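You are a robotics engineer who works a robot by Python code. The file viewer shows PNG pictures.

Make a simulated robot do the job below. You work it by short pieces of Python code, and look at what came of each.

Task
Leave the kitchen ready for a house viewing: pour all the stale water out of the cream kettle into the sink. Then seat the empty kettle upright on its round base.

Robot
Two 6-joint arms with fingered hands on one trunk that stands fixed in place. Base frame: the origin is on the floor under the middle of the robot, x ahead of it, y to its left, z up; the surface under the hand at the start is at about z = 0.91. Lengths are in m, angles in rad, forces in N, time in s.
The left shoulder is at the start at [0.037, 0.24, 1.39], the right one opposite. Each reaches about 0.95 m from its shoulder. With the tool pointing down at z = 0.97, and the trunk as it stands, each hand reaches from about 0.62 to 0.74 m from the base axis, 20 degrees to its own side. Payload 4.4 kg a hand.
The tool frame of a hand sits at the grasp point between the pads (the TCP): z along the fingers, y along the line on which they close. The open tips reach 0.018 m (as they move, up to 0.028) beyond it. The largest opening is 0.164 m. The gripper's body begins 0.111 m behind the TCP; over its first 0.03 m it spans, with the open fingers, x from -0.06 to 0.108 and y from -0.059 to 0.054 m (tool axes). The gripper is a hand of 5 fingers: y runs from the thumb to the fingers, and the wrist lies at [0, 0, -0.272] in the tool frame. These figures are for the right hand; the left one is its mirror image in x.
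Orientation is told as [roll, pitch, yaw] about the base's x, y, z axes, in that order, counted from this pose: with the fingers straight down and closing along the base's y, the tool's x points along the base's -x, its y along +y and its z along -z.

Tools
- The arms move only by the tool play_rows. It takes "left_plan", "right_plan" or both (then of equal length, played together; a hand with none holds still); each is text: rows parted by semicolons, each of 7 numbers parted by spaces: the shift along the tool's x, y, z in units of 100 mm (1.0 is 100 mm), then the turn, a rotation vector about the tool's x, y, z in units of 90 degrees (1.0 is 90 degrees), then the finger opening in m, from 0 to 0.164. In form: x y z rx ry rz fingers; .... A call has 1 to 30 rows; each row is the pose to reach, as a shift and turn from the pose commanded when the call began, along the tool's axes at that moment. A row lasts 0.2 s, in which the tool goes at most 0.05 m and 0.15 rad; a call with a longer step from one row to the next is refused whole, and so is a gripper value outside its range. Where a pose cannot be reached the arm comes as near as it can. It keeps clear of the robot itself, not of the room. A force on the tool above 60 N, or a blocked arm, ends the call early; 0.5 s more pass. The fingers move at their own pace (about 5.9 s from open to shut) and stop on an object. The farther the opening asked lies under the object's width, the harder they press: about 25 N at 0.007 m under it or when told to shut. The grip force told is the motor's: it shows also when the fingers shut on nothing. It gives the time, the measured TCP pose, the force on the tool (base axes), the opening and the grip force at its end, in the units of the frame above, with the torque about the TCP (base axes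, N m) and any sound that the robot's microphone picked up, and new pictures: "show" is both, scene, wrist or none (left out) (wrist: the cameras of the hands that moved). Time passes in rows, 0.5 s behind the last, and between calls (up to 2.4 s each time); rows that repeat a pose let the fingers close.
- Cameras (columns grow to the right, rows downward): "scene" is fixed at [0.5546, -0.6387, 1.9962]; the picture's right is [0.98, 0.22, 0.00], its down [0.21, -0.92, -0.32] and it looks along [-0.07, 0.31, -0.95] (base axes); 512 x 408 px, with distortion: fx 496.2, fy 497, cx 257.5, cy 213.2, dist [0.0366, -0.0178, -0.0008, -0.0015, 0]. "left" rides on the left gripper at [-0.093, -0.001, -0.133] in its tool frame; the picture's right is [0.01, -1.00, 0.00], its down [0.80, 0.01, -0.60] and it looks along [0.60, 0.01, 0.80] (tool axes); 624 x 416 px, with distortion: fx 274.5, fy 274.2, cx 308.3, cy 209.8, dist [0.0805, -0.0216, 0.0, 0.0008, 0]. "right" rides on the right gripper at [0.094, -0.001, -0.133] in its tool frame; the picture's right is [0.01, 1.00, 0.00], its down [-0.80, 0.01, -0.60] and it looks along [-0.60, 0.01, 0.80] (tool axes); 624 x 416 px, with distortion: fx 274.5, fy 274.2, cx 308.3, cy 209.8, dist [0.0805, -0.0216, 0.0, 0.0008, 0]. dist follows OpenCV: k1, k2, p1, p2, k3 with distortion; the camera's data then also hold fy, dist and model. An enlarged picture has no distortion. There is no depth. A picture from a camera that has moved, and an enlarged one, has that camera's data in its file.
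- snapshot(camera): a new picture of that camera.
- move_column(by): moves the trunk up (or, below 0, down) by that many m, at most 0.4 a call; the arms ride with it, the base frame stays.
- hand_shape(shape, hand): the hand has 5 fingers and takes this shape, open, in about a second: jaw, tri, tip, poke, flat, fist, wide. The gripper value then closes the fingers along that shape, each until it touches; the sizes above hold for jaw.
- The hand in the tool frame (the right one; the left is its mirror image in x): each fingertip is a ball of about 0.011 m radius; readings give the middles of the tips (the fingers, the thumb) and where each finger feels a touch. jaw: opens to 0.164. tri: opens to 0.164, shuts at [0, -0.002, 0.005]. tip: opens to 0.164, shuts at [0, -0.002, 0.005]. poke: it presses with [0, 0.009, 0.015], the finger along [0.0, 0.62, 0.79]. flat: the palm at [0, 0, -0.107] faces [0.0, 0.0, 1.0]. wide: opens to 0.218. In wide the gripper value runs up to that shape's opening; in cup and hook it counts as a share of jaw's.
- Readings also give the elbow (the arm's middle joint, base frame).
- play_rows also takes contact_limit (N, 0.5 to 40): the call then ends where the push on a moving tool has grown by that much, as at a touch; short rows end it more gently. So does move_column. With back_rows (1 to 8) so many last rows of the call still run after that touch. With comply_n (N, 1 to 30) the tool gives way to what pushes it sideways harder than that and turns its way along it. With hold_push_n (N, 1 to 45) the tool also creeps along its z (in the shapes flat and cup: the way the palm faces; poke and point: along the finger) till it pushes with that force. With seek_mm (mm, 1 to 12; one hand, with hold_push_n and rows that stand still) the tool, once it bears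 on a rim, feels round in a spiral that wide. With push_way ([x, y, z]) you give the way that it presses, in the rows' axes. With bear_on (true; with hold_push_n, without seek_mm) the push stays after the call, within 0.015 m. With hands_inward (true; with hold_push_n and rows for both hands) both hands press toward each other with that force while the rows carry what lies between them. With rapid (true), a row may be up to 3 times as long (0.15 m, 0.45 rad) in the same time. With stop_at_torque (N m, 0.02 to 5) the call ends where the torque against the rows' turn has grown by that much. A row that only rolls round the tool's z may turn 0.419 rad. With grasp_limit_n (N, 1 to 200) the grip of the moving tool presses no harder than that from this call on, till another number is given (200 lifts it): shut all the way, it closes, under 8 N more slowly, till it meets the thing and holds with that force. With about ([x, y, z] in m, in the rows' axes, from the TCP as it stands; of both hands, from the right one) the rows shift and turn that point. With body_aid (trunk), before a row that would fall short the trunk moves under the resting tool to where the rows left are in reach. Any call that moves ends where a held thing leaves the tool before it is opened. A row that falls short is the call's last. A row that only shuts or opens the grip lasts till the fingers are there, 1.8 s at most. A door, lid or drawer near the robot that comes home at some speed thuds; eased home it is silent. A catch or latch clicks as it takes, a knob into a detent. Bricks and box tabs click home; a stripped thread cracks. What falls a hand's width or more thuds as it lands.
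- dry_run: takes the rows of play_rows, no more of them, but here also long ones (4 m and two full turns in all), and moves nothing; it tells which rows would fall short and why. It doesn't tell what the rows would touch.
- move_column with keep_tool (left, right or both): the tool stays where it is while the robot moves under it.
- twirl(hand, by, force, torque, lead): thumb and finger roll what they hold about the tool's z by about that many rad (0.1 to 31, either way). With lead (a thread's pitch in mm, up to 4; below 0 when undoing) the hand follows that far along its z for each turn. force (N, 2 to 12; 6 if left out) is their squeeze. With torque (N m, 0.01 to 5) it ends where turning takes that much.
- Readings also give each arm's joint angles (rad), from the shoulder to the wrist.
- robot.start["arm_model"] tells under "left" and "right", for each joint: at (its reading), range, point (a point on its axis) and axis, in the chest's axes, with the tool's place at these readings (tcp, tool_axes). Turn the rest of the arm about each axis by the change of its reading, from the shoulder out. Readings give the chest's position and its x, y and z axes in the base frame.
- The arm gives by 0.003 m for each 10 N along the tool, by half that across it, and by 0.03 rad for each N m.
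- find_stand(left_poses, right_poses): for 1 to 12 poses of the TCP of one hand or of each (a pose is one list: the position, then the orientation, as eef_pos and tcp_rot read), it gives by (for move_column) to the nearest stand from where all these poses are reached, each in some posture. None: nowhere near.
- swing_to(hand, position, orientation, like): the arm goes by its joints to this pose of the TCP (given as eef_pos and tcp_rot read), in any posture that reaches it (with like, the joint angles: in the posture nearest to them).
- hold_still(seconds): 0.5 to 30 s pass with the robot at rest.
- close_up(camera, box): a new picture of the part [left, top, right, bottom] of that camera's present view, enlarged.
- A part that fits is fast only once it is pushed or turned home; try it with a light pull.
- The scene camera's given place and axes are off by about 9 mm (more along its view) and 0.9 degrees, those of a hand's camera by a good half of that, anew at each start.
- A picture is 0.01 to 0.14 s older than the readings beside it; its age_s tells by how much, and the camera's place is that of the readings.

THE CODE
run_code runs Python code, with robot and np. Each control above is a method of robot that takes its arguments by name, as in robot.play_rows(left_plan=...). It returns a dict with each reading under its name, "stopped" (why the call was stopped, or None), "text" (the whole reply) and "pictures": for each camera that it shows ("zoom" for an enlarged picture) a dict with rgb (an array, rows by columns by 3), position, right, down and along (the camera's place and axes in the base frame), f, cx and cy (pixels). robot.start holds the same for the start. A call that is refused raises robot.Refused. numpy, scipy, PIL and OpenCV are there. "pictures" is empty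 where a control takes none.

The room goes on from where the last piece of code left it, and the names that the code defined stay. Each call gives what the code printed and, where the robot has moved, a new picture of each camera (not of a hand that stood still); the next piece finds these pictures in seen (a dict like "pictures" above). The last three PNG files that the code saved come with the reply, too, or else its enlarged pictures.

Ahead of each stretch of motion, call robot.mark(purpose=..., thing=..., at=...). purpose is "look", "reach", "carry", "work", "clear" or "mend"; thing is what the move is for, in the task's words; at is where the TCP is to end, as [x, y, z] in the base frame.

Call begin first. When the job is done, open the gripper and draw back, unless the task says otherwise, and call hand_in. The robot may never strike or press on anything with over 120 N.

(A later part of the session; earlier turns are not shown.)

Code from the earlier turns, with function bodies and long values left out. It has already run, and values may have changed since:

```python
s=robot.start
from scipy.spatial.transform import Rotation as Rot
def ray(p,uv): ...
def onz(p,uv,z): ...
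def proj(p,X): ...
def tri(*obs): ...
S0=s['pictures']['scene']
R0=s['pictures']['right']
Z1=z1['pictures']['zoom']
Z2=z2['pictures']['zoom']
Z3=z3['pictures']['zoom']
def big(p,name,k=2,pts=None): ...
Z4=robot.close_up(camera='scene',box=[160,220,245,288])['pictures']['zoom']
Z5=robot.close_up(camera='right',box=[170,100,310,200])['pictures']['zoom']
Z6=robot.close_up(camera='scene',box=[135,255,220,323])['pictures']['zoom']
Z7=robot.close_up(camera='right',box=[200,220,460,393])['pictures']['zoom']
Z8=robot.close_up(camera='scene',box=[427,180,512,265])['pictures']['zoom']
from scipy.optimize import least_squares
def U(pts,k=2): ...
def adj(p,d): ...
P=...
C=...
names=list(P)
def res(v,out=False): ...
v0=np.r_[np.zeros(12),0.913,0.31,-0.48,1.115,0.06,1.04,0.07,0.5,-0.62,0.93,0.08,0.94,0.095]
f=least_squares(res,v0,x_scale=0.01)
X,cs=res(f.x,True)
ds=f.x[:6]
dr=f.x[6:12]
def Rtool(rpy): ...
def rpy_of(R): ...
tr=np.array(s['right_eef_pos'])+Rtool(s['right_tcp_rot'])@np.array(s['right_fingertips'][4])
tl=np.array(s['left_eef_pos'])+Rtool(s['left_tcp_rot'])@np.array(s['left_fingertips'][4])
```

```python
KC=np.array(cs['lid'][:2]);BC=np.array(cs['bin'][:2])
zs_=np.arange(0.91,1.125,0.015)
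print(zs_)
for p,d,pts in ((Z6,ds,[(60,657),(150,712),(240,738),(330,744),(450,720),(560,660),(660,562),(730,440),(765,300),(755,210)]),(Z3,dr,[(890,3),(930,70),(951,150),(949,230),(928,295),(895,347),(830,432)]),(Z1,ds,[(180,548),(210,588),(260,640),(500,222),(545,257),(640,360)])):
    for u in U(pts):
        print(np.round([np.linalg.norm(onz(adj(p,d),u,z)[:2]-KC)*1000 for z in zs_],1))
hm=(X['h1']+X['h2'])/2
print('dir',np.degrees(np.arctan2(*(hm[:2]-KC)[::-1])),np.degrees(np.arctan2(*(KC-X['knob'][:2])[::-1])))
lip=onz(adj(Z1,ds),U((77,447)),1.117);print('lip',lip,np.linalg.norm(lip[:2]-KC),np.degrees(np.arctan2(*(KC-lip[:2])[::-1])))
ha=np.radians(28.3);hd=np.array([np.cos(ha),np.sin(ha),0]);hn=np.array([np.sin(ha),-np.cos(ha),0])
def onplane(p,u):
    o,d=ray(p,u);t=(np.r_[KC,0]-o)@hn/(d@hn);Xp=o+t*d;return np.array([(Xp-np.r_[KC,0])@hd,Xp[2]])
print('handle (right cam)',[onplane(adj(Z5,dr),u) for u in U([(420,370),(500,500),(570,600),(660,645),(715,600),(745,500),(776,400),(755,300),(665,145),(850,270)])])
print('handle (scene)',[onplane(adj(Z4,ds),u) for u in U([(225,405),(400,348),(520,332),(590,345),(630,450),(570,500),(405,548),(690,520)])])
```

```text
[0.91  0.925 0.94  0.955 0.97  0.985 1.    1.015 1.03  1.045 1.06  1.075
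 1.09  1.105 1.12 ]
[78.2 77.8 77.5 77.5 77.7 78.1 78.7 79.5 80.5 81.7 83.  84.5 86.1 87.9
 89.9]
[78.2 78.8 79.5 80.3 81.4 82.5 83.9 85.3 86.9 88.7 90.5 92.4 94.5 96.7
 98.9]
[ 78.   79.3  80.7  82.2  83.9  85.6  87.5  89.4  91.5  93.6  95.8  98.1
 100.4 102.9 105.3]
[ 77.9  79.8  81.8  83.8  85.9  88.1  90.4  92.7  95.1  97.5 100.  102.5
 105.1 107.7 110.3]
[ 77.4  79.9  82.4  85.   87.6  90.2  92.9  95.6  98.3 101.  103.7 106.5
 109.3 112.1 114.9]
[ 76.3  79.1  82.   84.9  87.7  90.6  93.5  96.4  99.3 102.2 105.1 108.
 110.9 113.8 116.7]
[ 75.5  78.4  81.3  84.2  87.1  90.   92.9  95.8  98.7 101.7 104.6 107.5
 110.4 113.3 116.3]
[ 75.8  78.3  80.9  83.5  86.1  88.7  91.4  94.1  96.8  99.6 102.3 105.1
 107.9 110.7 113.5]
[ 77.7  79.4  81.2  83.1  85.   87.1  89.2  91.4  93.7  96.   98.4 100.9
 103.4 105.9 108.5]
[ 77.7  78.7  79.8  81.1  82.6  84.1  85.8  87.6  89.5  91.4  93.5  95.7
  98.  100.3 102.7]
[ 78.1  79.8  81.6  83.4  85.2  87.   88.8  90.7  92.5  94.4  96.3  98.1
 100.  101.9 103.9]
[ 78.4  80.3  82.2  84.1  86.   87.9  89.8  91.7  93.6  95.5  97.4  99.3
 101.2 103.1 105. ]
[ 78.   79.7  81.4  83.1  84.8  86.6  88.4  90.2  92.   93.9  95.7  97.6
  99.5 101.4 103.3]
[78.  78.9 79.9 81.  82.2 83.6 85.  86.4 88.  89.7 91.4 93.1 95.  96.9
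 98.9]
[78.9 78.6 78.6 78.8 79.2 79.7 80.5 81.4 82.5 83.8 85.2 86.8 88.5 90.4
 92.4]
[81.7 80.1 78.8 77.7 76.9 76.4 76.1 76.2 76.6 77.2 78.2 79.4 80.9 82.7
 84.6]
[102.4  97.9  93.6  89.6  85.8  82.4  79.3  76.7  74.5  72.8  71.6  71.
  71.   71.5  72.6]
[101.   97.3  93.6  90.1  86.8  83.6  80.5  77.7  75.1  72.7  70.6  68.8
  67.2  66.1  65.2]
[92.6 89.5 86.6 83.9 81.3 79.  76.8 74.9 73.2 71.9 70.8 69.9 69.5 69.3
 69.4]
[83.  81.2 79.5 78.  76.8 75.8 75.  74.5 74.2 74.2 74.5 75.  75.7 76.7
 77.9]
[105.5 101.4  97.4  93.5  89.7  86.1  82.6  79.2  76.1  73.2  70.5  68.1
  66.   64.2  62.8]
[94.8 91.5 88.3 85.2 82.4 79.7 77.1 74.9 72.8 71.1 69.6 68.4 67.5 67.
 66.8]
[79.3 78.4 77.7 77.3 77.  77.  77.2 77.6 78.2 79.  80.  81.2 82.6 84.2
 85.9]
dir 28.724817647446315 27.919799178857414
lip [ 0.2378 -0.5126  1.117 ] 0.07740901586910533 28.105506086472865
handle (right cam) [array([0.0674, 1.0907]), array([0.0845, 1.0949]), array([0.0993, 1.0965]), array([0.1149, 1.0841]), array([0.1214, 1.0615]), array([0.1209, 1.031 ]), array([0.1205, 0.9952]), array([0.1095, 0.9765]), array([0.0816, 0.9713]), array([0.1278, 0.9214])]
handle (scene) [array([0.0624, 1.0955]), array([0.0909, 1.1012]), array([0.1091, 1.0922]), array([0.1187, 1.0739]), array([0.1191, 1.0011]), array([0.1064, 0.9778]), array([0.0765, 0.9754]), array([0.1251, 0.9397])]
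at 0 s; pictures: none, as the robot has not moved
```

```python
Rs=Rtool(s['right_tcp_rot']);Ps=np.array(s['right_eef_pos'])
def toolray(p,uv,Rt,Pt):
    o,d=ray(p,uv);return Rt.T@(o-Pt),Rt.T@d
def onx(uv,x):
    o,d=toolray(R0,U(uv),Rs,Ps);return o+d*(x-o[0])/d[0]
for x,pts in ((0.040,[(975,222),(955,275),(978,360),(1015,420),(965,590),(953,670),(957,740)]),(0.010,[(930,325),(918,370),(928,460),(945,510),(905,600),(890,730)]),(-0.018,[(897,408),(887,440),(893,535),(908,595)]),(-0.047,[(872,472),(863,500),(866,600),(878,665)]),(-0.004,[(345,357),(365,390),(385,480),(390,545),(420,590),(445,670),(478,750)])):
    print(x,[onx(u,x)[1:].round(3).tolist() for u in pts])
AM=s['arm_model']['right']
at=np.array(AM['at']);rng=np.array(AM['range']);pts_=np.array(AM['point']);ax_=np.array(AM['axis'])
def fk(q,cp=None,ca=None):
    cp=np.array(s['chest position']) if cp is None else np.array(cp)
    ca=np.array(s['chest axes']).T if ca is None else np.array(ca).T
    R=np.eye(3);t=np.zeros(3);J=[]
    for i in range(7):
        J.append(cp+ca@(R@pts_[i]+t))
        if i==2: continue
        Ri=Rot.from_rotvec(ax_[i]/np.linalg.norm(ax_[i])*(q[i]-at[i])).as_matrix()
        t=t+R@(pts_[i]-Ri@pts_[i]);R=R@Ri
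    return cp+ca@(R@np.array(AM['tcp'])+t),ca@R@np.array(AM['tool_axes']).T,np.array(J)
q0=np.array(s['right_joint angles']);print(fk(q0))
idx=[0,1,3,4,5,6]
def ik(Pt,Rt,qi,cp=None):
    def e(v):
        q=np.zeros(7);q[idx]=v;p,R,_=fk(q,cp)
        return np.r_[p-Pt,0.3*Rot.from_matrix(R@Rt.T).as_rotvec()]
    r=least_squares(e,np.clip(np.array(qi)[idx],rng[idx,0]+1e-4,rng[idx,1]-1e-4),bounds=(rng[idx,0],rng[idx,1]),max_nfev=40)
    q=np.zeros(7);q[idx]=r.x;return q,np.linalg.norm(r.fun)
def allik(Pt,Rt,n=20,cp=None):
    g=np.random.default_rng(0);out=[]
    for _ in range(n):
        q,e=ik(Pt,Rt,g.uniform(rng[:,0],rng[:,1]),cp)
        if e<1e-3 and all(np.abs(q-o).max()>0.05 for o in out): out.append(q)
    return out
def Rgr(h,pitch=0,roll=0):
    h,pitch,roll=np.radians([h,pitch,roll])
    z=np.array([np.cos(h)*np.cos(pitch),np.sin(h)*np.cos(pitch),-np.sin(pitch)]);y=np.array([-np.sin(h),np.cos(h),0]);x=np.cross(y,z)
    return np.stack([x,y,z],1)@Rot.from_rotvec([0,0,roll]).as_matrix()
HB=np.r_[KC,1.04]+0.12*hd;print(HB)
for h in(-62,-80,-100,-120,-140):
    print(h,[(q.round(2).tolist(),fk(q)[2][3].round(2).tolist()) for q in allik(HB,Rgr(h),12)])
Z9=robot.close_up(camera='scene',box=[330,0,450,96])['pictures']['zoom']
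Z10=robot.close_up(camera='scene',box=[60,80,260,250])['pictures']['zoom']
big(Z9,'a.png');big(Z10,'b.png')
```

```text
0.04 [[0.106, 0.038], [0.082, -0.002], [0.067, -0.042], [0.063, -0.061], [0.039, -0.093], [0.033, -0.102], [0.03, -0.109]]
0.01 [[0.101, 0.031], [0.086, 0.003], [0.071, -0.036], [0.067, -0.051], [0.05, -0.073], [0.039, -0.094]]
-0.018 [[0.097, 0.024], [0.087, 0.006], [0.073, -0.033], [0.069, -0.052]]
-0.047 [[0.096, 0.023], [0.088, 0.009], [0.074, -0.032], [0.07, -0.052]]
-0.004 [[-0.091, 0.031], [-0.078, 0.011], [-0.058, -0.029], [-0.05, -0.05], [-0.04, -0.062], [-0.03, -0.079], [-0.022, -0.092]]
(array([ 0.3342, -0.3504,  1.2253]), array([[-1.    , -0.001 ,  0.0077],
       [-0.001 ,  1.    ,  0.0003],
       [-0.0077,  0.0003, -1.    ]]), array([[ 0.0203, -0.1708,  1.3831],
       [ 0.0183, -0.2427,  1.3833],
       [ 0.0246, -0.3034,  1.47  ],
       [ 0.0701, -0.4457,  1.6697],
       [ 0.168 , -0.4249,  1.6267],
       [ 0.3321, -0.3504,  1.4973],
       [ 0.3326, -0.3505,  1.4423]]))
[ 0.4117 -0.4193  1.04  ]
-62 [([-0.29, -0.34, 0.0, 1.92, -1.84, -0.88, -0.06], [-0.04, -0.12, 1.05])]
-80 [([-0.04, -0.28, 0.0, 1.7, -1.84, -1.35, -0.08], [0.04, -0.14, 1.04])]
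-100 [([0.25, -0.14, 0.0, 1.4, -1.72, -1.84, -0.07], [0.13, -0.19, 1.05])]
-120 []
-140 []
at 0 s; pictures: a.png, b.png
```

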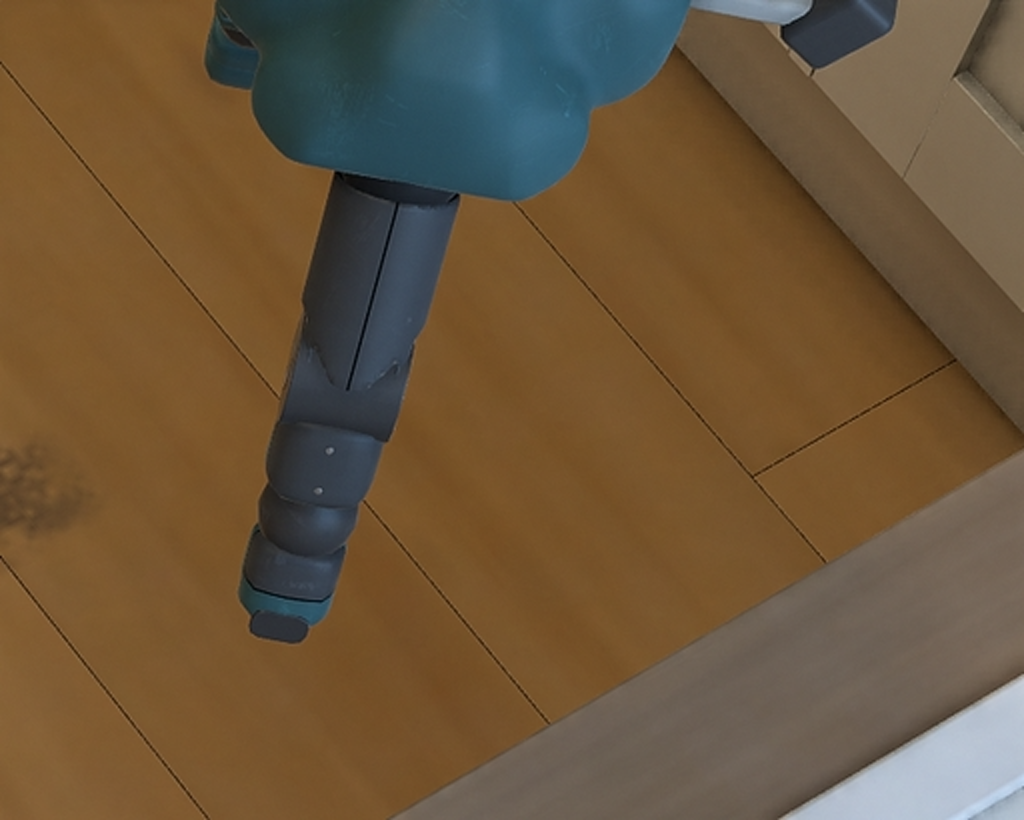

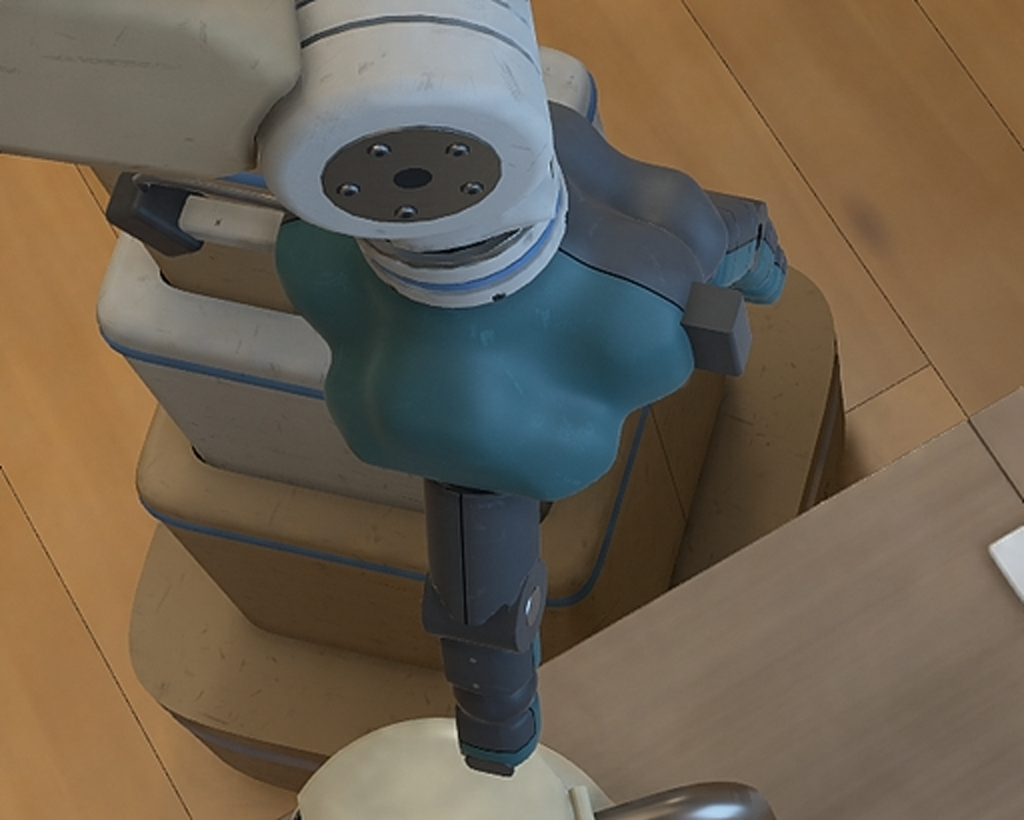

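```python
def pose(Pt,Rt): return [float(v) for v in np.r_[Pt,rpy_of(Rt)]]
def rows(poses,P0,R0_):
    out=[]
    for Pt,Rt,g in poses:
        d=R0_.T@(Pt-P0)/0.1;rv=Rot.from_matrix(R0_.T@Rt).as_rotvec()/(np.pi/2)
        out.append(' '.join(f'{v:.5f}' for v in np.r_[d,rv,g]))
    return '; '.join(out)
for h in(-62,-77,-92):
    for pt in(0,15,30):
        Rt=Rgr(h,pt)
        r=robot.find_stand(right_poses=[pose(HB,Rt)])
        print(h,pt,r['text'],[(q.round(2).tolist(),fk(q)[2][3].round(2).tolist()) for q in allik(HB,Rt,8)])
r=robot.dry_run(right_plan=rows([(HB,Rgr(-70,15),0.06)],Ps,Rs));print(r)
for b in(15,30,45,60):
  for h in(-70,-80):
    a=np.radians(h+90+b);Pt=np.r_[BC,1.06]+0.12*np.array([np.cos(a),np.sin(a),0])
    print('left',b,h,robot.find_stand(left_poses=[pose(Pt,Rgr(h))])['text'])
```

```text
code8:12: UserWarning: Gimbal lock detected. Setting third angle to zero since it is not possible to uniquely determine all angles.
  r=robot.find_stand(right_poses=[pose(HB,Rt)])
-62 0 by: None [([-0.29, -0.34, 0.0, 1.92, -1.84, -0.88, -0.06], [-0.04, -0.12, 1.05])]
-62 15 by: None [([-0.26, -0.37, 0.0, 2.11, 1.74, 0.96, 2.61], [-0.03, -0.11, 1.06]), ([-0.26, -0.38, 0.0, 2.11, -1.4, -0.96, -0.53], [-0.03, -0.11, 1.06])]
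-62 30 by: None [([-0.13, -0.25, 0.0, 2.24, 2.11, 1.33, 2.32], [0.01, -0.16, 1.04]), ([-0.13, -0.25, 0.0, 2.24, -1.03, -1.33, -0.82], [0.01, -0.16, 1.04])]
-77 0 by: -0.4 [([-0.09, -0.3, 0.0, 1.74, -1.85, -1.27, -0.08], [0.02, -0.14, 1.04])]
-77 15 by: -0.3 [([-0.06, -0.32, 0.0, 1.93, 1.6, 1.31, 2.76], [0.03, -0.13, 1.05]), ([-0.06, -0.32, 0.0, 1.93, -1.54, -1.31, -0.38], [0.03, -0.13, 1.05])]
-77 30 by: None [([0.04, -0.22, 0.0, 2.07, 1.93, 1.57, 2.53], [0.06, -0.16, 1.04]), ([0.03, -0.22, 0.0, 2.07, -1.21, -1.57, -0.61], [0.06, -0.16, 1.04])]
-92 0 by: -0.4 [([0.13, -0.2, 0.0, 1.53, -1.78, -1.65, -0.08], [0.09, -0.17, 1.04])]
-92 15 by: -0.3 [([0.15, -0.21, 0.0, 1.72, 1.6, 1.69, 2.87], [0.1, -0.17, 1.05]), ([0.15, -0.21, 0.0, 1.72, -1.54, -1.69, -0.27], [0.1, -0.17, 1.05])]
-92 30 by: 0.0 [([0.21, -0.13, 0.0, 1.88, 1.88, 1.86, 2.72], [0.12, -0.19, 1.05]), ([0.2, -0.13, 0.0, 1.88, -1.26, -1.86, -0.42], [0.12, -0.19, 1.05])]
{'stopped': None, 'text': 'right hand would fall short: row 1 (row 1: joint 2 at its end (1 is at the shoulder); short by 0.173 m and 1.431 rad; the last pose is in reach with the trunk moved by -0.35 m; with body_aid the robot looks for a place from which the rows are in reach)\nright fingertips at the last pose, as now bent (base frame): [[0.495, -0.383, 0.999], [0.497, -0.39, 1.027], [0.5, -0.397, 1.054], [0.502, -0.404, 1.082], [0.32, -0.455, 1.041]]', 'right hand would fall short': 'row 1 (row 1: joint 2 at its end (1 is at the shoulder); short by 0.173 m and 1.431 rad; the last pose is in reach with the trunk moved by -0.35 m; with body_aid the robot looks for a place from which the rows are in reach)', 'right fingertips at the last pose, as now bent (base frame)': [[0.495, -0.383, 0.999], [0.497, -0.39, 1.027], [0.5, -0.397, 1.054], [0.502, -0.404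, 1.082], [0.32, -0.455, 1.041]], 'pictures': {}}
code8:18: UserWarning: Gimbal lock detected. Setting third angle to zero since it is not possible to uniquely determine all angles.
  print('left',b,h,robot.find_stand(left_poses=[pose(Pt,Rgr(h))])['text'])
left 15 -70 by: None
left 15 -80 by: None
left 30 -70 by: None
left 30 -80 by: None
left 45 -70 by: None
left 45 -80 by: None
left 60 -70 by: None
left 60 -80 by: None
at 0 s; pictures: scene
```

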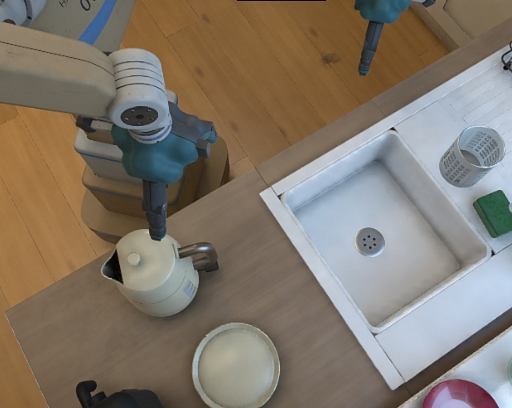

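```python
import warnings,time;warnings.filterwarnings('ignore')
axn=np.array([a/np.linalg.norm(a) if np.linalg.norm(a)>0 else a for a in ax_])
Ks=[np.array([[0,-a[2],a[1]],[a[2],0,-a[0]],[-a[1],a[0],0]]) for a in axn];K2=[k@k for k in Ks]
cp0=np.array(s['chest position']);ca0=np.array(s['chest axes']).T;tcp_=np.array(AM['tcp']);ta_=np.array(AM['tool_axes']).T;I3=np.eye(3)
def fk(q,cp=None):
    cp=cp0 if cp is None else np.array(cp)
    R=I3;t=np.zeros(3);J=[];A=[]
    for i in range(7):
        J.append(R@pts_[i]+t);A.append(R@axn[i])
        if i==2: continue
        a=q[i]-at[i];Ri=I3+np.sin(a)*Ks[i]+(1-np.cos(a))*K2[i]
        t=t+R@(pts_[i]-Ri@pts_[i]);R=R@Ri
    return cp+ca0@(R@tcp_+t),ca0@R@ta_,cp+np.array(J)@ca0.T,np.array(A)@ca0.T
def ik(Pt,Rt,qi,cp=None,n=60):
    q=np.array(qi,float).copy()
    for _ in range(n):
        p,R,J,A=fk(q,cp)
        e=np.r_[Pt-p,0.3*Rot.from_matrix(Rt@R.T).as_rotvec()]
        if np.linalg.norm(e)<2e-4:break
        Jm=np.r_[np.cross(A,p-J).T,0.3*A.T]
        dq=Jm.T@np.linalg.solve(Jm@Jm.T+1e-4*np.eye(6),e)
        m=np.abs(dq).max()
        if m>0.5:dq*=0.5/m
        q=np.clip(q+dq,rng[:,0],rng[:,1])
    return q,np.linalg.norm(e)
t0=time.time()
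for dz in(0.1,0,-0.1,-0.2,-0.3,-0.4,-0.5):
  for h,pt in((-70,0),(-70,12),(-80,0),(-80,12),(-92,0),(-92,12),(-102,0)):
    cp=cp0+[0,0,dz]
    print(dz,h,pt,[(q[idx].round(2).tolist(),fk(q,cp)[2][3].round(2).tolist()) for q in allik(HB,Rgr(h,pt),25,cp)])
print(time.time()-t0)
```

```text
0.1 -70 0 [([-0.14, -0.23, 1.49, -1.88, -1.21, 0.23], [0.01, -0.16, 1.14]), ([-0.14, -0.23, 1.49, 1.26, 1.21, -2.92], [0.01, -0.16, 1.14])]
0.1 -70 12 [([-0.17, -0.26, 1.69, -1.62, -1.14, -0.05], [-0.0, -0.15, 1.14])]
0.1 -80 0 [([0.0, -0.2, 1.36, -1.8, -1.44, 0.21], [0.05, -0.17, 1.14]), ([0.01, -0.2, 1.36, 1.34, 1.44, -2.93], [0.05, -0.17, 1.14])]
0.1 -80 12 [([-0.03, -0.23, 1.57, -1.6, -1.38, -0.0], [0.04, -0.16, 1.14])]
0.1 -92 0 [([0.19, -0.15, 1.16, -1.68, -1.72, 0.23], [0.11, -0.19, 1.14]), ([0.19, -0.15, 1.16, 1.46, 1.72, -2.91], [0.11, -0.19, 1.14])]
0.1 -92 12 [([0.14, -0.17, 1.39, -1.52, -1.67, 0.07], [0.1, -0.18, 1.14])]
0.1 -102 0 [([0.35, -0.09, 0.96, -1.54, -1.92, 0.3], [0.17, -0.2, 1.16]), ([0.35, -0.09, 0.96, 1.6, 1.92, -2.84], [0.17, -0.2, 1.16])]
0 -70 0 [([-0.19, -0.33, 1.83, -1.86, -1.09, -0.07], [-0.01, -0.13, 1.05])]
0 -70 12 [([-0.17, -0.36, 1.98, -1.58, -1.11, -0.37], [0.0, -0.12, 1.05]), ([-0.17, -0.36, 1.98, 1.57, 1.11, 2.77], [0.0, -0.12, 1.05])]
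0 -80 0 [([-0.04, -0.28, 1.7, -1.84, -1.35, -0.08], [0.04, -0.14, 1.04])]
0 -80 12 [([-0.03, -0.31, 1.86, -1.61, -1.37, -0.3], [0.04, -0.14, 1.05]), ([-0.03, -0.31, 1.86, 1.53, 1.37, 2.84], [0.04, -0.14, 1.05])]
0 -92 0 [([0.13, -0.2, 1.53, -1.78, -1.65, -0.08], [0.09, -0.17, 1.04])]
0 -92 12 [([0.14, -0.21, 1.69, 1.55, 1.67, 2.91], [0.1, -0.17, 1.04]), ([0.14, -0.21, 1.69, -1.6, -1.67, -0.24], [0.1, -0.17, 1.04])]
0 -102 0 [([0.28, -0.13, 1.36, -1.7, -1.89, -0.06], [0.14, -0.19, 1.05])]
-0.1 -70 0 []
-0.1 -70 12 []
-0.1 -80 0 [([-0.0, -0.36, 1.96, -1.84, -1.27, -0.38], [0.05, -0.12, 0.95]), ([0.0, -0.36, 1.96, 1.3, 1.27, 2.77], [0.05, -0.12, 0.95])]
-0.1 -80 12 [([0.07, -0.36, 2.07, -1.62, -1.39, -0.6], [0.07, -0.12, 0.95]), ([0.07, -0.36, 2.07, 1.52, 1.39, 2.54], [0.07, -0.12, 0.95])]
-0.1 -92 0 [([0.17, -0.24, 1.78, 1.31, 1.6, 2.77], [0.11, -0.15, 0.95]), ([0.17, -0.24, 1.78, -1.84, -1.6, -0.37], [0.11, -0.15, 0.95])]
-0.1 -92 12 [([0.24, -0.23, 1.9, 1.49, 1.7, 2.61], [0.13, -0.16, 0.95]), ([0.24, -0.23, 1.9, -1.65, -1.7, -0.53], [0.13, -0.16, 0.95])]
-0.1 -102 0 [([0.31, -0.14, 1.63, -1.81, -1.85, -0.36], [0.15, -0.18, 0.96]), ([0.31, -0.14, 1.63, 1.34, 1.85, 2.78], [0.15, -0.18, 0.96])]
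-0.2 -70 0 []
-0.2 -70 12 []
-0.2 -80 0 [([0.14, -0.39, 2.14, 1.33, 1.26, 2.45], [0.09, -0.11, 0.86]), ([0.14, -0.39, 2.14, -1.82, -1.26, -0.69], [0.09, -0.11, 0.86])]
-0.2 -80 12 [([0.28, -0.32, 2.21, 1.52, 1.49, 2.23], [0.13, -0.12, 0.87]), ([0.28, -0.33, 2.21, -1.62, -1.49, -0.92], [0.13, -0.12, 0.87])]
-0.2 -92 0 [([0.3, -0.24, 1.96, 1.28, 1.59, 2.48], [0.15, -0.15, 0.86]), ([0.3, -0.24, 1.96, -1.86, -1.58, -0.66], [0.15, -0.15, 0.86])]
-0.2 -92 12 [([0.41, -0.19, 2.03, 1.45, 1.76, 2.32], [0.18, -0.17, 0.87]), ([0.41, -0.19, 2.03, -1.7, -1.76, -0.82], [0.18, -0.16, 0.87])]
-0.2 -102 0 [([0.42, -0.13, 1.8, -1.87, -1.82, -0.65], [0.19, -0.19, 0.87]), ([0.42, -0.13, 1.8, 1.27, 1.82, 2.49], [0.19, -0.19, 0.87])]
-0.3 -70 0 []
-0.3 -70 12 [([0.5, -0.24, 2.42, 1.67, 1.58, 1.79], [0.2, -0.14, 0.79]), ([0.5, -0.24, 2.42, -1.47, -1.58, -1.35], [0.2, -0.14, 0.79])]
-0.3 -80 0 [([0.39, -0.31, 2.25, 1.39, 1.36, 2.11], [0.17, -0.12, 0.78]), ([0.39, -0.31, 2.25, -1.75, -1.36, -1.03], [0.17, -0.12, 0.78])]
-0.3 -80 12 [([0.57, -0.18, 2.27, 1.53, 1.69, 1.92], [0.23, -0.16, 0.8]), ([0.57, -0.18, 2.27, -1.61, -1.69, -1.23], [0.22, -0.16, 0.8])]
-0.3 -92 0 [([0.51, -0.17, 2.06, 1.29, 1.62, 2.18], [0.21, -0.17, 0.79]), ([0.51, -0.17, 2.06, -1.85, -1.62, -0.96], [0.21, -0.17, 0.79])]
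-0.3 -92 12 [([0.65, -0.08, 2.08, 1.43, 1.87, 2.03], [0.26, -0.19, 0.82]), ([0.65, -0.08, 2.08, -1.72, -1.87, -1.12], [0.26, -0.19, 0.82])]
-0.3 -102 0 [([0.6, -0.06, 1.9, 1.24, 1.82, 2.21], [0.24, -0.2, 0.81]), ([0.6, -0.06, 1.9, -1.9, -1.82, -0.93], [0.24, -0.2, 0.81])]
-0.4 -70 0 [([0.66, -0.17, 2.41, 1.63, 1.49, 1.67], [0.25, -0.16, 0.72]), ([0.66, -0.17, 2.41, -1.51, -1.49, -1.47], [0.25, -0.16, 0.72])]
-0.4 -70 12 [([0.86, 0.04, 2.38, 1.71, 1.91, 1.54], [0.31, -0.21, 0.77]), ([0.86, 0.03, 2.38, -1.44, -1.91, -1.6], [0.31, -0.21, 0.77])]
-0.4 -80 0 [([0.7, -0.13, 2.26, 1.47, 1.56, 1.79], [0.26, -0.17, 0.73]), ([0.7, -0.13, 2.26, -1.67, -1.56, -1.35], [0.26, -0.17, 0.73])]
-0.4 -80 12 [([0.88, 0.03, 2.23, 1.56, 1.9, 1.65], [0.32, -0.21, 0.78]), ([0.88, 0.03, 2.23, -1.58, -1.9, -1.49], [0.32, -0.21, 0.78])]
-0.4 -92 0 [([0.77, -0.04, 2.07, 1.34, 1.71, 1.9], [0.29, -0.19, 0.74]), ([0.77, -0.04, 2.07, -1.81, -1.71, -1.25], [0.29, -0.19, 0.74])]
-0.4 -92 12 [([0.91, 0.08, 2.05, 1.44, 1.98, 1.77], [0.33, -0.22, 0.79]), ([0.91, 0.08, 2.05, -1.71, -1.98, -1.37], [0.33, -0.22, 0.79])]
-0.4 -102 0 [([0.82, 0.05, 1.91, 1.26, 1.85, 1.95], [0.31, -0.22, 0.76]), ([0.82, 0.05, 1.91, -1.88, -1.84, -1.19], [0.31, -0.22, 0.76])]
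-0.5 -70 0 [([1.0, 0.11, 2.33, 1.73, 1.79, 1.46], [0.35, -0.22, 0.72]), ([1.0, 0.11, 2.33, -1.42, -1.79, -1.69], [0.35, -0.22, 0.72])]
-0.5 -70 12 []
-0.5 -80 0 [([1.01, 0.09, 2.18, 1.56, 1.75, 1.56], [0.35, -0.21, 0.72]), ([1.01, 0.08, 2.18, -1.58, -1.75, -1.58], [0.35, -0.21, 0.72])]
-0.5 -80 12 []
-0.5 -92 0 [([1.03, 0.12, 2.0, 1.41, 1.8, 1.68], [0.35, -0.22, 0.73]), ([1.03, 0.12, 2.0, -1.74, -1.8, -1.46], [0.35, -0.22, 0.73])]
-0.5 -92 12 []
-0.5 -102 0 [([1.06, 0.17, 1.84, 1.3, 1.87, 1.76], [0.36, -0.24, 0.74]), ([1.06, 0.17, 1.84, -1.84, -1.87, -1.38], [0.36, -0.24, 0.74])]
8.9480619430542
at 0 s; pictures: none, as the robot has not moved
```

```python
HB=np.r_[KC,1.035]+0.12*hd
for h,pt in((-72,8),(-75,8),(-75,12),(-78,10)):
    Rt=Rgr(h,pt)
    G=HB+Rt@[0,0,0.006];PG=HB+Rt@[0,0.013,-0.045]
    print(h,pt,robot.find_stand(right_poses=[pose(G,Rt)])['text'],robot.find_stand(right_poses=[pose(PG,Rt)])['text'],robot.find_stand(right_poses=[pose(PG,Rt),pose(G,Rt),pose(G+[0,0,0.04],Rt)])['text'])
    for dz in(-0.3,-0.35,-0.4):
        cp=cp0+[0,0,dz]
        for Pt in(PG,G,G+[0,0,0.04]):
            q,e=ik(Pt,Rt,[0.5,-0.2,0,2.3,-1.6,-1.6,-1.3],cp);J=fk(q,cp)[2]
            print('   ',dz,q[idx].round(2),round(e,4),J[3].round(3),J[5].round(3))
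Rt=Rgr(-75,8);PG=HB+Rt@[0,0.013,-0.045]
qa,e=ik(PG+[0,0,0.38],Rt,[0.5,-0.2,0,2.3,-1.6,-1.6,-1.3])
qb,e=ik(PG+[0,0,0.38],Rt,[0.5,-0.2,0,2.3,1.6,1.6,1.8])
for qq in(qa,qb):
    print(qq)
    for t in np.linspace(0,1,11):
        p,R,J,_=fk(q0+(qq-q0)*t);print(round(t,1),p.round(2),R[:,2].round(2),J[3].round(2),J[5].round(2))
```

```text
-72 8 by: -0.4 by: -0.5 by: None
    -0.3 [ 0.4  -0.4   2.33 -1.88 -1.12 -1.13] 0.1321 [ 0.161 -0.094  0.79 ] [ 0.338 -0.148  1.061]
    -0.3 [ 0.43 -0.26  2.38 -1.52 -1.47 -1.25] 0.0 [ 0.181 -0.138  0.782] [ 0.33  -0.169  1.072]
    -0.3 [ 0.57 -0.17  2.39 -1.5  -1.59 -1.37] 0.0001 [ 0.227 -0.162  0.801] [ 0.33  -0.169  1.112]
    -0.35 [ 0.61 -0.4   2.34 -1.76 -1.37 -1.34] 0.0438 [ 0.211 -0.084  0.774] [ 0.333 -0.129  1.075]
    -0.35 [ 0.6  -0.15  2.39 -1.5  -1.62 -1.4 ] 0.0001 [ 0.238 -0.168  0.757] [ 0.33  -0.169  1.072]
    -0.35 [ 0.74 -0.04  2.37 -1.47 -1.75 -1.5 ] 0.0 [ 0.282 -0.194  0.789] [ 0.33  -0.169  1.112]
    -0.4 [ 0.8  -0.34  2.32 -1.71 -1.56 -1.49] 0.0 [ 0.26  -0.091  0.759] [ 0.327 -0.117  1.079]
    -0.4 [ 0.78 -0.02  2.37 -1.47 -1.77 -1.52] 0.0 [ 0.292 -0.2    0.748] [ 0.33  -0.169  1.072]
    -0.4 [ 0.91  0.08  2.33 -1.44 -1.88 -1.61] 0.0 [ 0.328 -0.223  0.789] [ 0.33  -0.169  1.112]
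-75 8 by: -0.4 by: -0.5 by: None
    -0.3 [ 0.44 -0.4   2.29 -1.84 -1.27 -1.12] 0.0806 [ 0.173 -0.092  0.797] [ 0.351 -0.137  1.068]
    -0.3 [ 0.45 -0.25  2.34 -1.56 -1.51 -1.21] 0.0 [ 0.189 -0.143  0.784] [ 0.343 -0.165  1.072]
    -0.3 [ 0.59 -0.16  2.34 -1.55 -1.62 -1.33] 0.0 [ 0.232 -0.164  0.804] [ 0.343 -0.165  1.112]
    -0.35 [ 0.63 -0.4   2.29 -1.78 -1.44 -1.3 ] 0.0202 [ 0.216 -0.083  0.778] [ 0.346 -0.119  1.077]
    -0.35 [ 0.62 -0.14  2.34 -1.54 -1.64 -1.36] 0.0001 [ 0.243 -0.17   0.76 ] [ 0.343 -0.165  1.072]
    -0.35 [ 0.75 -0.04  2.33 -1.52 -1.75 -1.47] 0.0 [ 0.284 -0.193  0.791] [ 0.343 -0.165  1.112]
    -0.4 [ 0.81 -0.31  2.27 -1.74 -1.6  -1.45] 0.0 [ 0.268 -0.101  0.76 ] [ 0.343 -0.113  1.079]
    -0.4 [ 0.79 -0.02  2.32 -1.52 -1.77 -1.49] 0.0 [ 0.294 -0.199  0.75 ] [ 0.343 -0.165  1.072]
    -0.4 [ 0.91  0.07  2.29 -1.49 -1.87 -1.58] 0.0 [ 0.328 -0.22   0.789] [ 0.343 -0.165  1.112]
-75 12 by: -0.4 by: -0.5 by: None
    -0.3 [ 0.53 -0.4   2.29 -1.76 -1.44 -1.21] 0.0415 [ 0.194 -0.088  0.81 ] [ 0.349 -0.13   1.096]
    -0.3 [ 0.51 -0.19  2.34 -1.52 -1.64 -1.27] 0.0 [ 0.211 -0.16   0.791] [ 0.344 -0.168  1.09 ]
    -0.3 [ 0.65 -0.1   2.34 -1.51 -1.75 -1.38] 0.0001 [ 0.254 -0.182  0.816] [ 0.344 -0.168  1.13 ]
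    -0.35 [ 0.71 -0.36  2.28 -1.73 -1.6  -1.37] 0.0 [ 0.239 -0.09   0.791] [ 0.344 -0.116  1.101]
    -0.35 [ 0.68 -0.07  2.34 -1.51 -1.78 -1.41] 0.0002 [ 0.264 -0.188  0.773] [ 0.344 -0.168  1.09 ]
    -0.35 [ 0.81  0.02  2.32 -1.49 -1.88 -1.51] 0.0 [ 0.303 -0.21   0.808] [ 0.344 -0.168  1.13 ]
    -0.4 [ 0.89 -0.22  2.25 -1.7  -1.74 -1.51] 0.0 [ 0.294 -0.122  0.777] [ 0.344 -0.116  1.101]
    -0.4 [ 0.84  0.04  2.31 -1.49 -1.9  -1.53] 0.0 [ 0.312 -0.216  0.768] [ 0.344 -0.168  1.09 ]
    -0.4 [ 0.97  0.13  2.27 -1.47 -1.99 -1.61] 0.0 [ 0.342 -0.235  0.809] [ 0.344 -0.168  1.13 ]
-78 10 by: -0.4 by: -0.5 by: None
    -0.3 [ 0.52 -0.4   2.24 -1.81 -1.45 -1.14] 0.0321 [ 0.192 -0.089  0.809] [ 0.364 -0.123  1.086]
    -0.3 [ 0.5  -0.2   2.3  -1.58 -1.61 -1.2 ] 0.0 [ 0.207 -0.156  0.79 ] [ 0.357 -0.163  1.081]
    -0.3 [ 0.63 -0.12  2.3  -1.57 -1.71 -1.32] 0.0 [ 0.248 -0.176  0.812] [ 0.357 -0.163  1.121]
    -0.35 [ 0.69 -0.36  2.23 -1.78 -1.58 -1.3 ] 0.0 [ 0.236 -0.091  0.787] [ 0.359 -0.111  1.09 ]
    -0.35 [ 0.66 -0.1   2.3  -1.57 -1.73 -1.35] 0.0 [ 0.258 -0.181  0.769] [ 0.357 -0.163  1.081]
    -0.35 [ 0.79 -0.01  2.28 -1.55 -1.82 -1.45] 0.0 [ 0.296 -0.202  0.801] [ 0.357 -0.163  1.121]
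    -0.4 [ 0.87 -0.23  2.21 -1.74 -1.71 -1.44] 0.0 [ 0.287 -0.12   0.77 ] [ 0.359 -0.111  1.09 ]
    -0.4 [ 0.82  0.01  2.27 -1.55 -1.84 -1.48] 0.0 [ 0.305 -0.207  0.76 ] [ 0.357 -0.163  1.081]
    -0.4 [ 0.95  0.1   2.24 -1.52 -1.92 -1.56] 0.0 [ 0.336 -0.225  0.8  ] [ 0.357 -0.163  1.121]
[ 0.7415 -0.3643  0.      2.2782 -1.7531 -1.5355 -1.3909]
0.0 [ 0.33 -0.35  1.23] [ 0.01  0.   -1.  ] [ 0.07 -0.45  1.67] [ 0.33 -0.35  1.5 ]
0.1 [ 0.42 -0.29  1.25] [ 0.33  0.32 -0.89] [ 0.05 -0.52  1.6 ] [ 0.33 -0.38  1.49]
0.2 [ 0.48 -0.24  1.31] [ 0.58  0.58 -0.58] [ 0.05 -0.57  1.52] [ 0.32 -0.4   1.47]
0.3 [ 0.52 -0.21  1.41] [ 0.69  0.71 -0.13] [ 0.07 -0.59  1.42] [ 0.33 -0.4   1.44]
0.4 [ 0.52 -0.21  1.51] [0.68 0.65 0.33] [ 0.1  -0.59  1.33] [ 0.34 -0.39  1.42]
0.5 [ 0.51 -0.25  1.6 ] [0.57 0.41 0.71] [ 0.14 -0.55  1.24] [ 0.35 -0.36  1.4 ]
0.6 [ 0.48 -0.31  1.64] [0.41 0.05 0.91] [ 0.18 -0.48  1.17] [ 0.36 -0.32  1.39]
0.7 [ 0.45 -0.38  1.63] [ 0.27 -0.37  0.89] [ 0.22 -0.4   1.13] [ 0.37 -0.28  1.39]
0.8 [ 0.43 -0.42  1.58] [ 0.2  -0.72  0.66] [ 0.25 -0.3   1.11] [ 0.37 -0.22  1.4 ]
0.9 [ 0.42 -0.42  1.51] [ 0.2  -0.94  0.29] [ 0.26 -0.19  1.12] [ 0.36 -0.17  1.43]
1.0 [ 0.41 -0.37  1.42] [ 0.26 -0.96 -0.14] [ 0.24 -0.09  1.15] [ 0.34 -0.11  1.46]
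[ 0.7419 -0.3628  0.      2.2779  1.3893  1.5368  1.7505]
0.0 [ 0.33 -0.35  1.23] [ 0.01  0.   -1.  ] [ 0.07 -0.45  1.67] [ 0.33 -0.35  1.5 ]
0.1 [ 0.32 -0.26  1.24] [-0.04  0.42 -0.91] [ 0.05 -0.52  1.6 ] [ 0.33 -0.38  1.49]
0.2 [ 0.29 -0.19  1.3 ] [-0.11  0.76 -0.64] [ 0.05 -0.57  1.52] [ 0.32 -0.4   1.47]
0.3 [ 0.26 -0.14  1.38] [-0.24  0.94 -0.24] [ 0.07 -0.59  1.42] [ 0.33 -0.4   1.44]
0.4 [ 0.23 -0.14  1.47] [-0.41  0.89  0.19] [ 0.1  -0.59  1.33] [ 0.34 -0.39  1.42]
0.5 [ 0.2  -0.19  1.55] [-0.57  0.62  0.53] [ 0.14 -0.55  1.24] [ 0.35 -0.36  1.4 ]
0.6 [ 0.18 -0.27  1.59] [-0.67  0.18  0.72] [ 0.18 -0.48  1.17] [ 0.36 -0.32  1.39]
0.7 [ 0.2  -0.36  1.58] [-0.65 -0.31  0.7 ] [ 0.22 -0.4   1.13] [ 0.37 -0.28  1.39]
0.8 [ 0.25 -0.42  1.54] [-0.46 -0.74  0.49] [ 0.25 -0.3   1.11] [ 0.37 -0.22  1.4 ]
0.9 [ 0.33 -0.43  1.48] [-0.14 -0.97  0.18] [ 0.26 -0.19  1.12] [ 0.36 -0.17  1.43]
1.0 [ 0.41 -0.37  1.42] [ 0.26 -0.96 -0.14] [ 0.25 -0.09  1.15] [ 0.34 -0.11  1.46]
at 0 s; pictures: scene
```

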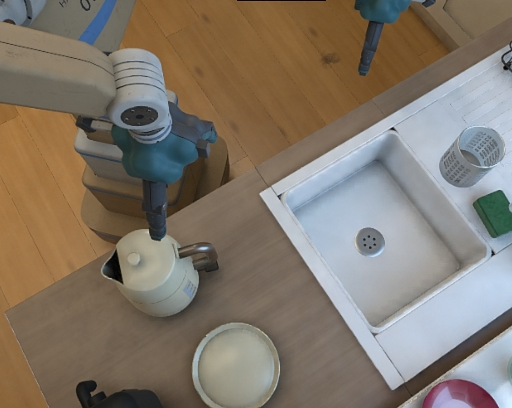

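```python
for j1 in(0.0,0.3,0.6,0.9):
    for j2 in(-0.35,-0.25,-0.18,-0.1):
        q=np.array([j1,j2,0,1.3+j1,-1.6,-1.6,-j1*1.5]);p,R,J,_=fk(q)
        r=robot.dry_run(right_plan=rows([(p,R,0.06)],Ps,Rs))
        print(j1,j2,J[3].round(3),r['text'].split('\n')[0][:330])
```

```text
0.0 -0.35 [ 0.05  -0.121  1.051] right hand would fall short: row 1 (row 1: joint 2 at its end (1 is at the shoulder); short by 0.356 m and 1.71 rad; no clear posture reaches the last pose from here; with body_aid the robot looks for a place from which the rows are in reach)
0.0 -0.25 [ 0.05  -0.155  1.041] right hand would fall short: row 1 (row 1: joint 2 at its end (1 is at the shoulder); short by 0.346 m and 1.763 rad; the last pose is in reach with the trunk moved by -0.6 m; with body_aid the robot looks for a place from which the rows are in reach)
0.0 -0.18 [ 0.05  -0.179  1.035] right hand would fall short: row 1 (row 1: joint 2 at its end (1 is at the shoulder); short by 0.332 m and 1.763 rad; the last pose is in reach with the trunk moved by 0.05 m; with body_aid the robot looks for a place from which the rows are in reach)
0.0 -0.1 [ 0.05  -0.207  1.031] right hand would fall short: row 1 (row 1: joint 2 at its end (1 is at the shoulder); short by 0.327 m and 1.815 rad; another posture of the arm reaches the last pose; with body_aid the robot looks for a place from which the rows are in reach)
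0.3 -0.35 [ 0.138 -0.115  1.072] right hand would fall short: row 1 (row 1: joint 2 at its end (1 is at the shoulder); short by 0.216 m and 1.693 rad; the last pose is in reach with the trunk moved by -0.35 m; with body_aid the robot looks for a place from which the rows are in reach)
0.3 -0.25 [ 0.144 -0.148  1.063] right hand would fall short: row 1 (row 1: joint 2 at its end (1 is at the shoulder); short by 0.207 m and 1.78 rad; the last pose is in reach with the trunk moved by -0.25 m; with body_aid the robot looks for a place from which the rows are in reach)
0.3 -0.18 [ 0.148 -0.172  1.058] right hand would fall short: row 1 (row 1: joint 2 at its end (1 is at the shoulder); short by 0.203 m and 1.833 rad; the last pose is in reach with the trunk moved by -0.2 m; with body_aid the robot looks for a place from which the rows are in reach)
0.3 -0.1 [ 0.151 -0.2    1.055] right hand would fall short: row 1 (row 1: joint 2 at its end (1 is at the shoulder); short by 0.201 m and 1.868 rad; another posture of the arm reaches the last pose; with body_aid the robot looks for a place from which the rows are in reach)
0.6 -0.35 [ 0.216 -0.101  1.118] right hand would fall short: row 1 (row 1: joint 2 at its end (1 is at the shoulder); short by 0.192 m and 1.71 rad; the last pose is in reach with the trunk moved by -0.15 m; with body_aid the robot looks for a place from which the rows are in reach)
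0.6 -0.25 [ 0.227 -0.133  1.111] right hand would fall short: row 1 (row 1: joint 2 at its end (1 is at the shoulder); short by 0.189 m and 1.745 rad; the last pose is in reach with the trunk moved by -0.1 m; with body_aid the robot looks for a place from which the rows are in reach)
0.6 -0.18 [ 0.234 -0.157  1.107] right hand would fall short: row 1 (row 1: joint 2 at its end (1 is at the shoulder); short by 0.193 m and 1.798 rad; the last pose is in reach with the trunk moved by -0.05 m; with body_aid the robot looks for a place from which the rows are in reach)
0.6 -0.1 [ 0.241 -0.184  1.105] right hand would fall short: row 1 (row 1: joint 2 at its end (1 is at the shoulder); short by 0.201 m and 1.885 rad; another posture of the arm reaches the last pose; with body_aid the robot looks for a place from which the rows are in reach)
0.9 -0.35 [ 0.276 -0.081  1.183] right hand would fall short: row 1 (row 1: joint 2 at its end (1 is at the shoulder); short by 0.238 m and 1.588 rad; the last pose is in reach with the trunk moved by -0.1 m; with body_aid the robot looks for a place from which the rows are in reach)
0.9 -0.25 [ 0.292 -0.112  1.18 ] right hand would fall short: row 1 (row 1: joint 2 at its end (1 is at the shoulder); short by 0.238 m and 1.588 rad; the last pose is in reach with the trunk moved by -0.05 m; with body_aid the robot looks for a place from which the rows are in reach)
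0.9 -0.18 [ 0.301 -0.135  1.179] right hand would fall short: row 1 (row 1: joint 2 at its end (1 is at the shoulder); short by 0.238 m and 1.606 rad; another posture of the arm reaches the last pose; with body_aid the robot looks for a place from which the rows are in reach)
0.9 -0.1 [ 0.311 -0.162  1.179] right hand would fall short: row 1 (row 1: joint 2 at its end (1 is at the shoulder); short by 0.244 m and 1.641 rad; another posture of the arm reaches the last pose; with body_aid the robot looks for a place from which the rows are in reach)
at 0 s; pictures: scene
```

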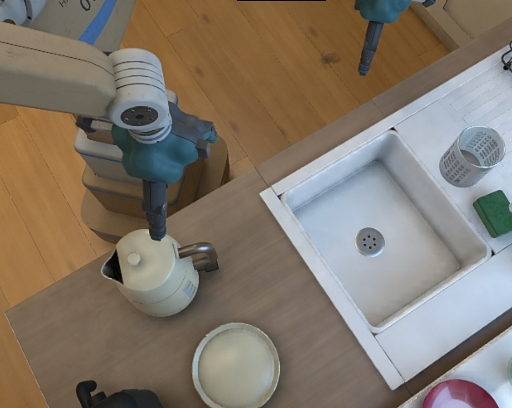

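```python
def okq(q):
    p,R,J,_=fk(q)
    t=robot.dry_run(right_plan=rows([(p,R,0.06)],Ps,Rs))['text']
    return 'another posture' in t or 'fall short' not in t
lim={}
for j1 in(0.1,0.4,0.65,0.8,0.95,1.1):
    lo,hi=-0.38,-0.08
    for _ in range(5):
        m=(lo+hi)/2
        if okq(np.array([j1,m,0,min(2.33,1.6+j1),-1.6,-1.7,-j1*1.6])):hi=m
        else:lo=m
    lim[j1]=hi
print(lim)
def j2lim(j1): return np.interp(j1,list(lim),list(lim.values()))
def edge(p): return (0.609-(p[0]-p[1]))/2**.5
for dz in(-0.36,-0.4,-0.44):
  cp=cp0+[0,0,dz]
  for h in(-64,-70,-76):
    for pt in(4,10,16,22):
        Rt=Rgr(h,pt);o=[]
        for Pt in(HB+Rt@[0,0.013,-0.04],HB+Rt@[0,0.013,-0.04]+[0,0,0.02],HB+Rt@[0,0,0.005]):
            q,e=ik(Pt,Rt,[0.7,-0.1,0,2.3,-1.6,-1.6,-1.3],cp);J=fk(q,cp)[2]
            o.append(f'j2m {q[1]-j2lim(q[0]):5.2f} j4m {2.513-q[3]:4.2f} j6m {q[5]+2.007:4.2f} elb {edge(J[3]):.3f}' if e<1e-3 else '-'*37)
        print(dz,h,pt,' | '.join(o))
```

```text
{0.1: -0.13624999999999998, 0.4: -0.1175, 0.65: -0.164375, 0.8: -0.17375000000000002, 0.95: -0.183125, 1.1: -0.183125}
-0.36 -64 4 ------------------------------------- | ------------------------------------- | j2m -0.04 j4m 0.01 j6m 0.51 elb 0.164
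-0.36 -64 10 ------------------------------------- | j2m -0.21 j4m 0.05 j6m 0.48 elb 0.201 | j2m  0.10 j4m 0.02 j6m 0.27 elb 0.113
-0.36 -64 16 j2m -0.09 j4m 0.06 j6m 0.26 elb 0.159 | j2m -0.01 j4m 0.08 j6m 0.18 elb 0.128 | j2m  0.24 j4m 0.04 j6m 0.02 elb 0.060
-0.36 -64 22 ------------------------------------- | ------------------------------------- | -------------------------------------
-0.36 -70 4 ------------------------------------- | ------------------------------------- | j2m -0.05 j4m 0.09 j6m 0.51 elb 0.164
-0.36 -70 10 ------------------------------------- | j2m -0.17 j4m 0.15 j6m 0.44 elb 0.187 | j2m  0.07 j4m 0.10 j6m 0.29 elb 0.119
-0.36 -70 16 j2m -0.08 j4m 0.16 j6m 0.25 elb 0.152 | j2m -0.01 j4m 0.18 j6m 0.18 elb 0.126 | j2m  0.20 j4m 0.12 j6m 0.07 elb 0.072
-0.36 -70 22 ------------------------------------- | ------------------------------------- | -------------------------------------
-0.36 -76 4 ------------------------------------- | j2m -0.23 j4m 0.24 j6m 0.58 elb 0.213 | j2m -0.02 j4m 0.18 j6m 0.46 elb 0.153
-0.36 -76 10 j2m -0.17 j4m 0.24 j6m 0.42 elb 0.189 | j2m -0.11 j4m 0.25 j6m 0.37 elb 0.165 | j2m  0.08 j4m 0.19 j6m 0.27 elb 0.114
-0.36 -76 16 j2m -0.03 j4m 0.26 j6m 0.20 elb 0.137 | j2m  0.02 j4m 0.27 j6m 0.15 elb 0.115 | j2m  0.19 j4m 0.20 j6m 0.07 elb 0.073
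-0.36 -76 22 ------------------------------------- | ------------------------------------- | -------------------------------------
-0.4 -64 4 ------------------------------------- | j2m -0.22 j4m 0.06 j6m 0.58 elb 0.201 | j2m  0.11 j4m 0.02 j6m 0.34 elb 0.104
-0.4 -64 10 j2m -0.12 j4m 0.07 j6m 0.38 elb 0.167 | j2m -0.04 j4m 0.09 j6m 0.29 elb 0.135 | j2m  0.23 j4m 0.04 j6m 0.12 elb 0.058
-0.4 -64 16 j2m  0.06 j4m 0.10 j6m 0.10 elb 0.100 | j2m  0.13 j4m 0.13 j6m 0.03 elb 0.075 | -------------------------------------
-0.4 -64 22 ------------------------------------- | ------------------------------------- | -------------------------------------
-0.4 -70 4 ------------------------------------- | j2m -0.17 j4m 0.16 j6m 0.54 elb 0.186 | j2m  0.08 j4m 0.11 j6m 0.37 elb 0.111
-0.4 -70 10 j2m -0.10 j4m 0.17 j6m 0.36 elb 0.158 | j2m -0.03 j4m 0.18 j6m 0.29 elb 0.132 | j2m  0.19 j4m 0.12 j6m 0.16 elb 0.070
-0.4 -70 16 j2m  0.06 j4m 0.20 j6m 0.12 elb 0.102 | j2m  0.11 j4m 0.22 j6m 0.06 elb 0.080 | -------------------------------------
-0.4 -70 22 ------------------------------------- | ------------------------------------- | -------------------------------------
-0.4 -76 4 j2m -0.17 j4m 0.25 j6m 0.52 elb 0.188 | j2m -0.11 j4m 0.26 j6m 0.46 elb 0.164 | j2m  0.09 j4m 0.19 j6m 0.36 elb 0.107
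-0.4 -76 10 j2m -0.05 j4m 0.27 j6m 0.31 elb 0.142 | j2m  0.01 j4m 0.28 j6m 0.26 elb 0.120 | j2m  0.18 j4m 0.21 j6m 0.17 elb 0.072
-0.4 -76 16 j2m  0.08 j4m 0.29 j6m 0.10 elb 0.095 | j2m  0.13 j4m 0.32 j6m 0.06 elb 0.076 | -------------------------------------
-0.4 -76 22 ------------------------------------- | ------------------------------------- | -------------------------------------
-0.44 -64 4 j2m -0.13 j4m 0.07 j6m 0.48 elb 0.166 | j2m -0.04 j4m 0.09 j6m 0.39 elb 0.134 | j2m  0.24 j4m 0.05 j6m 0.20 elb 0.051
-0.44 -64 10 j2m  0.04 j4m 0.11 j6m 0.21 elb 0.106 | j2m  0.10 j4m 0.14 j6m 0.14 elb 0.081 | -------------------------------------
-0.44 -64 16 ------------------------------------- | ------------------------------------- | -------------------------------------
-0.44 -64 22 ------------------------------------- | ------------------------------------- | -------------------------------------
-0.44 -70 4 j2m -0.10 j4m 0.17 j6m 0.46 elb 0.157 | j2m -0.03 j4m 0.19 j6m 0.39 elb 0.131 | j2m  0.20 j4m 0.13 j6m 0.25 elb 0.063
-0.44 -70 10 j2m  0.03 j4m 0.21 j6m 0.23 elb 0.107 | j2m  0.09 j4m 0.23 j6m 0.17 elb 0.085 | j2m  0.30 j4m 0.16 j6m 0.06 elb 0.029
-0.44 -70 16 j2m  0.17 j4m 0.25 j6m 0.01 elb 0.061 | ------------------------------------- | -------------------------------------
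-0.44 -70 22 ------------------------------------- | ------------------------------------- | -------------------------------------
-0.44 -76 4 j2m -0.05 j4m 0.28 j6m 0.41 elb 0.140 | j2m  0.00 j4m 0.29 j6m 0.36 elb 0.119 | j2m  0.19 j4m 0.22 j6m 0.26 elb 0.065
-0.44 -76 10 j2m  0.06 j4m 0.30 j6m 0.21 elb 0.099 | j2m  0.11 j4m 0.33 j6m 0.16 elb 0.080 | j2m  0.28 j4m 0.25 j6m 0.08 elb 0.035
-0.44 -76 16 j2m  0.17 j4m 0.34 j6m 0.02 elb 0.059 | ------------------------------------- | -------------------------------------
-0.44 -76 22 ------------------------------------- | ------------------------------------- | -------------------------------------
at 0 s; pictures: scene
```

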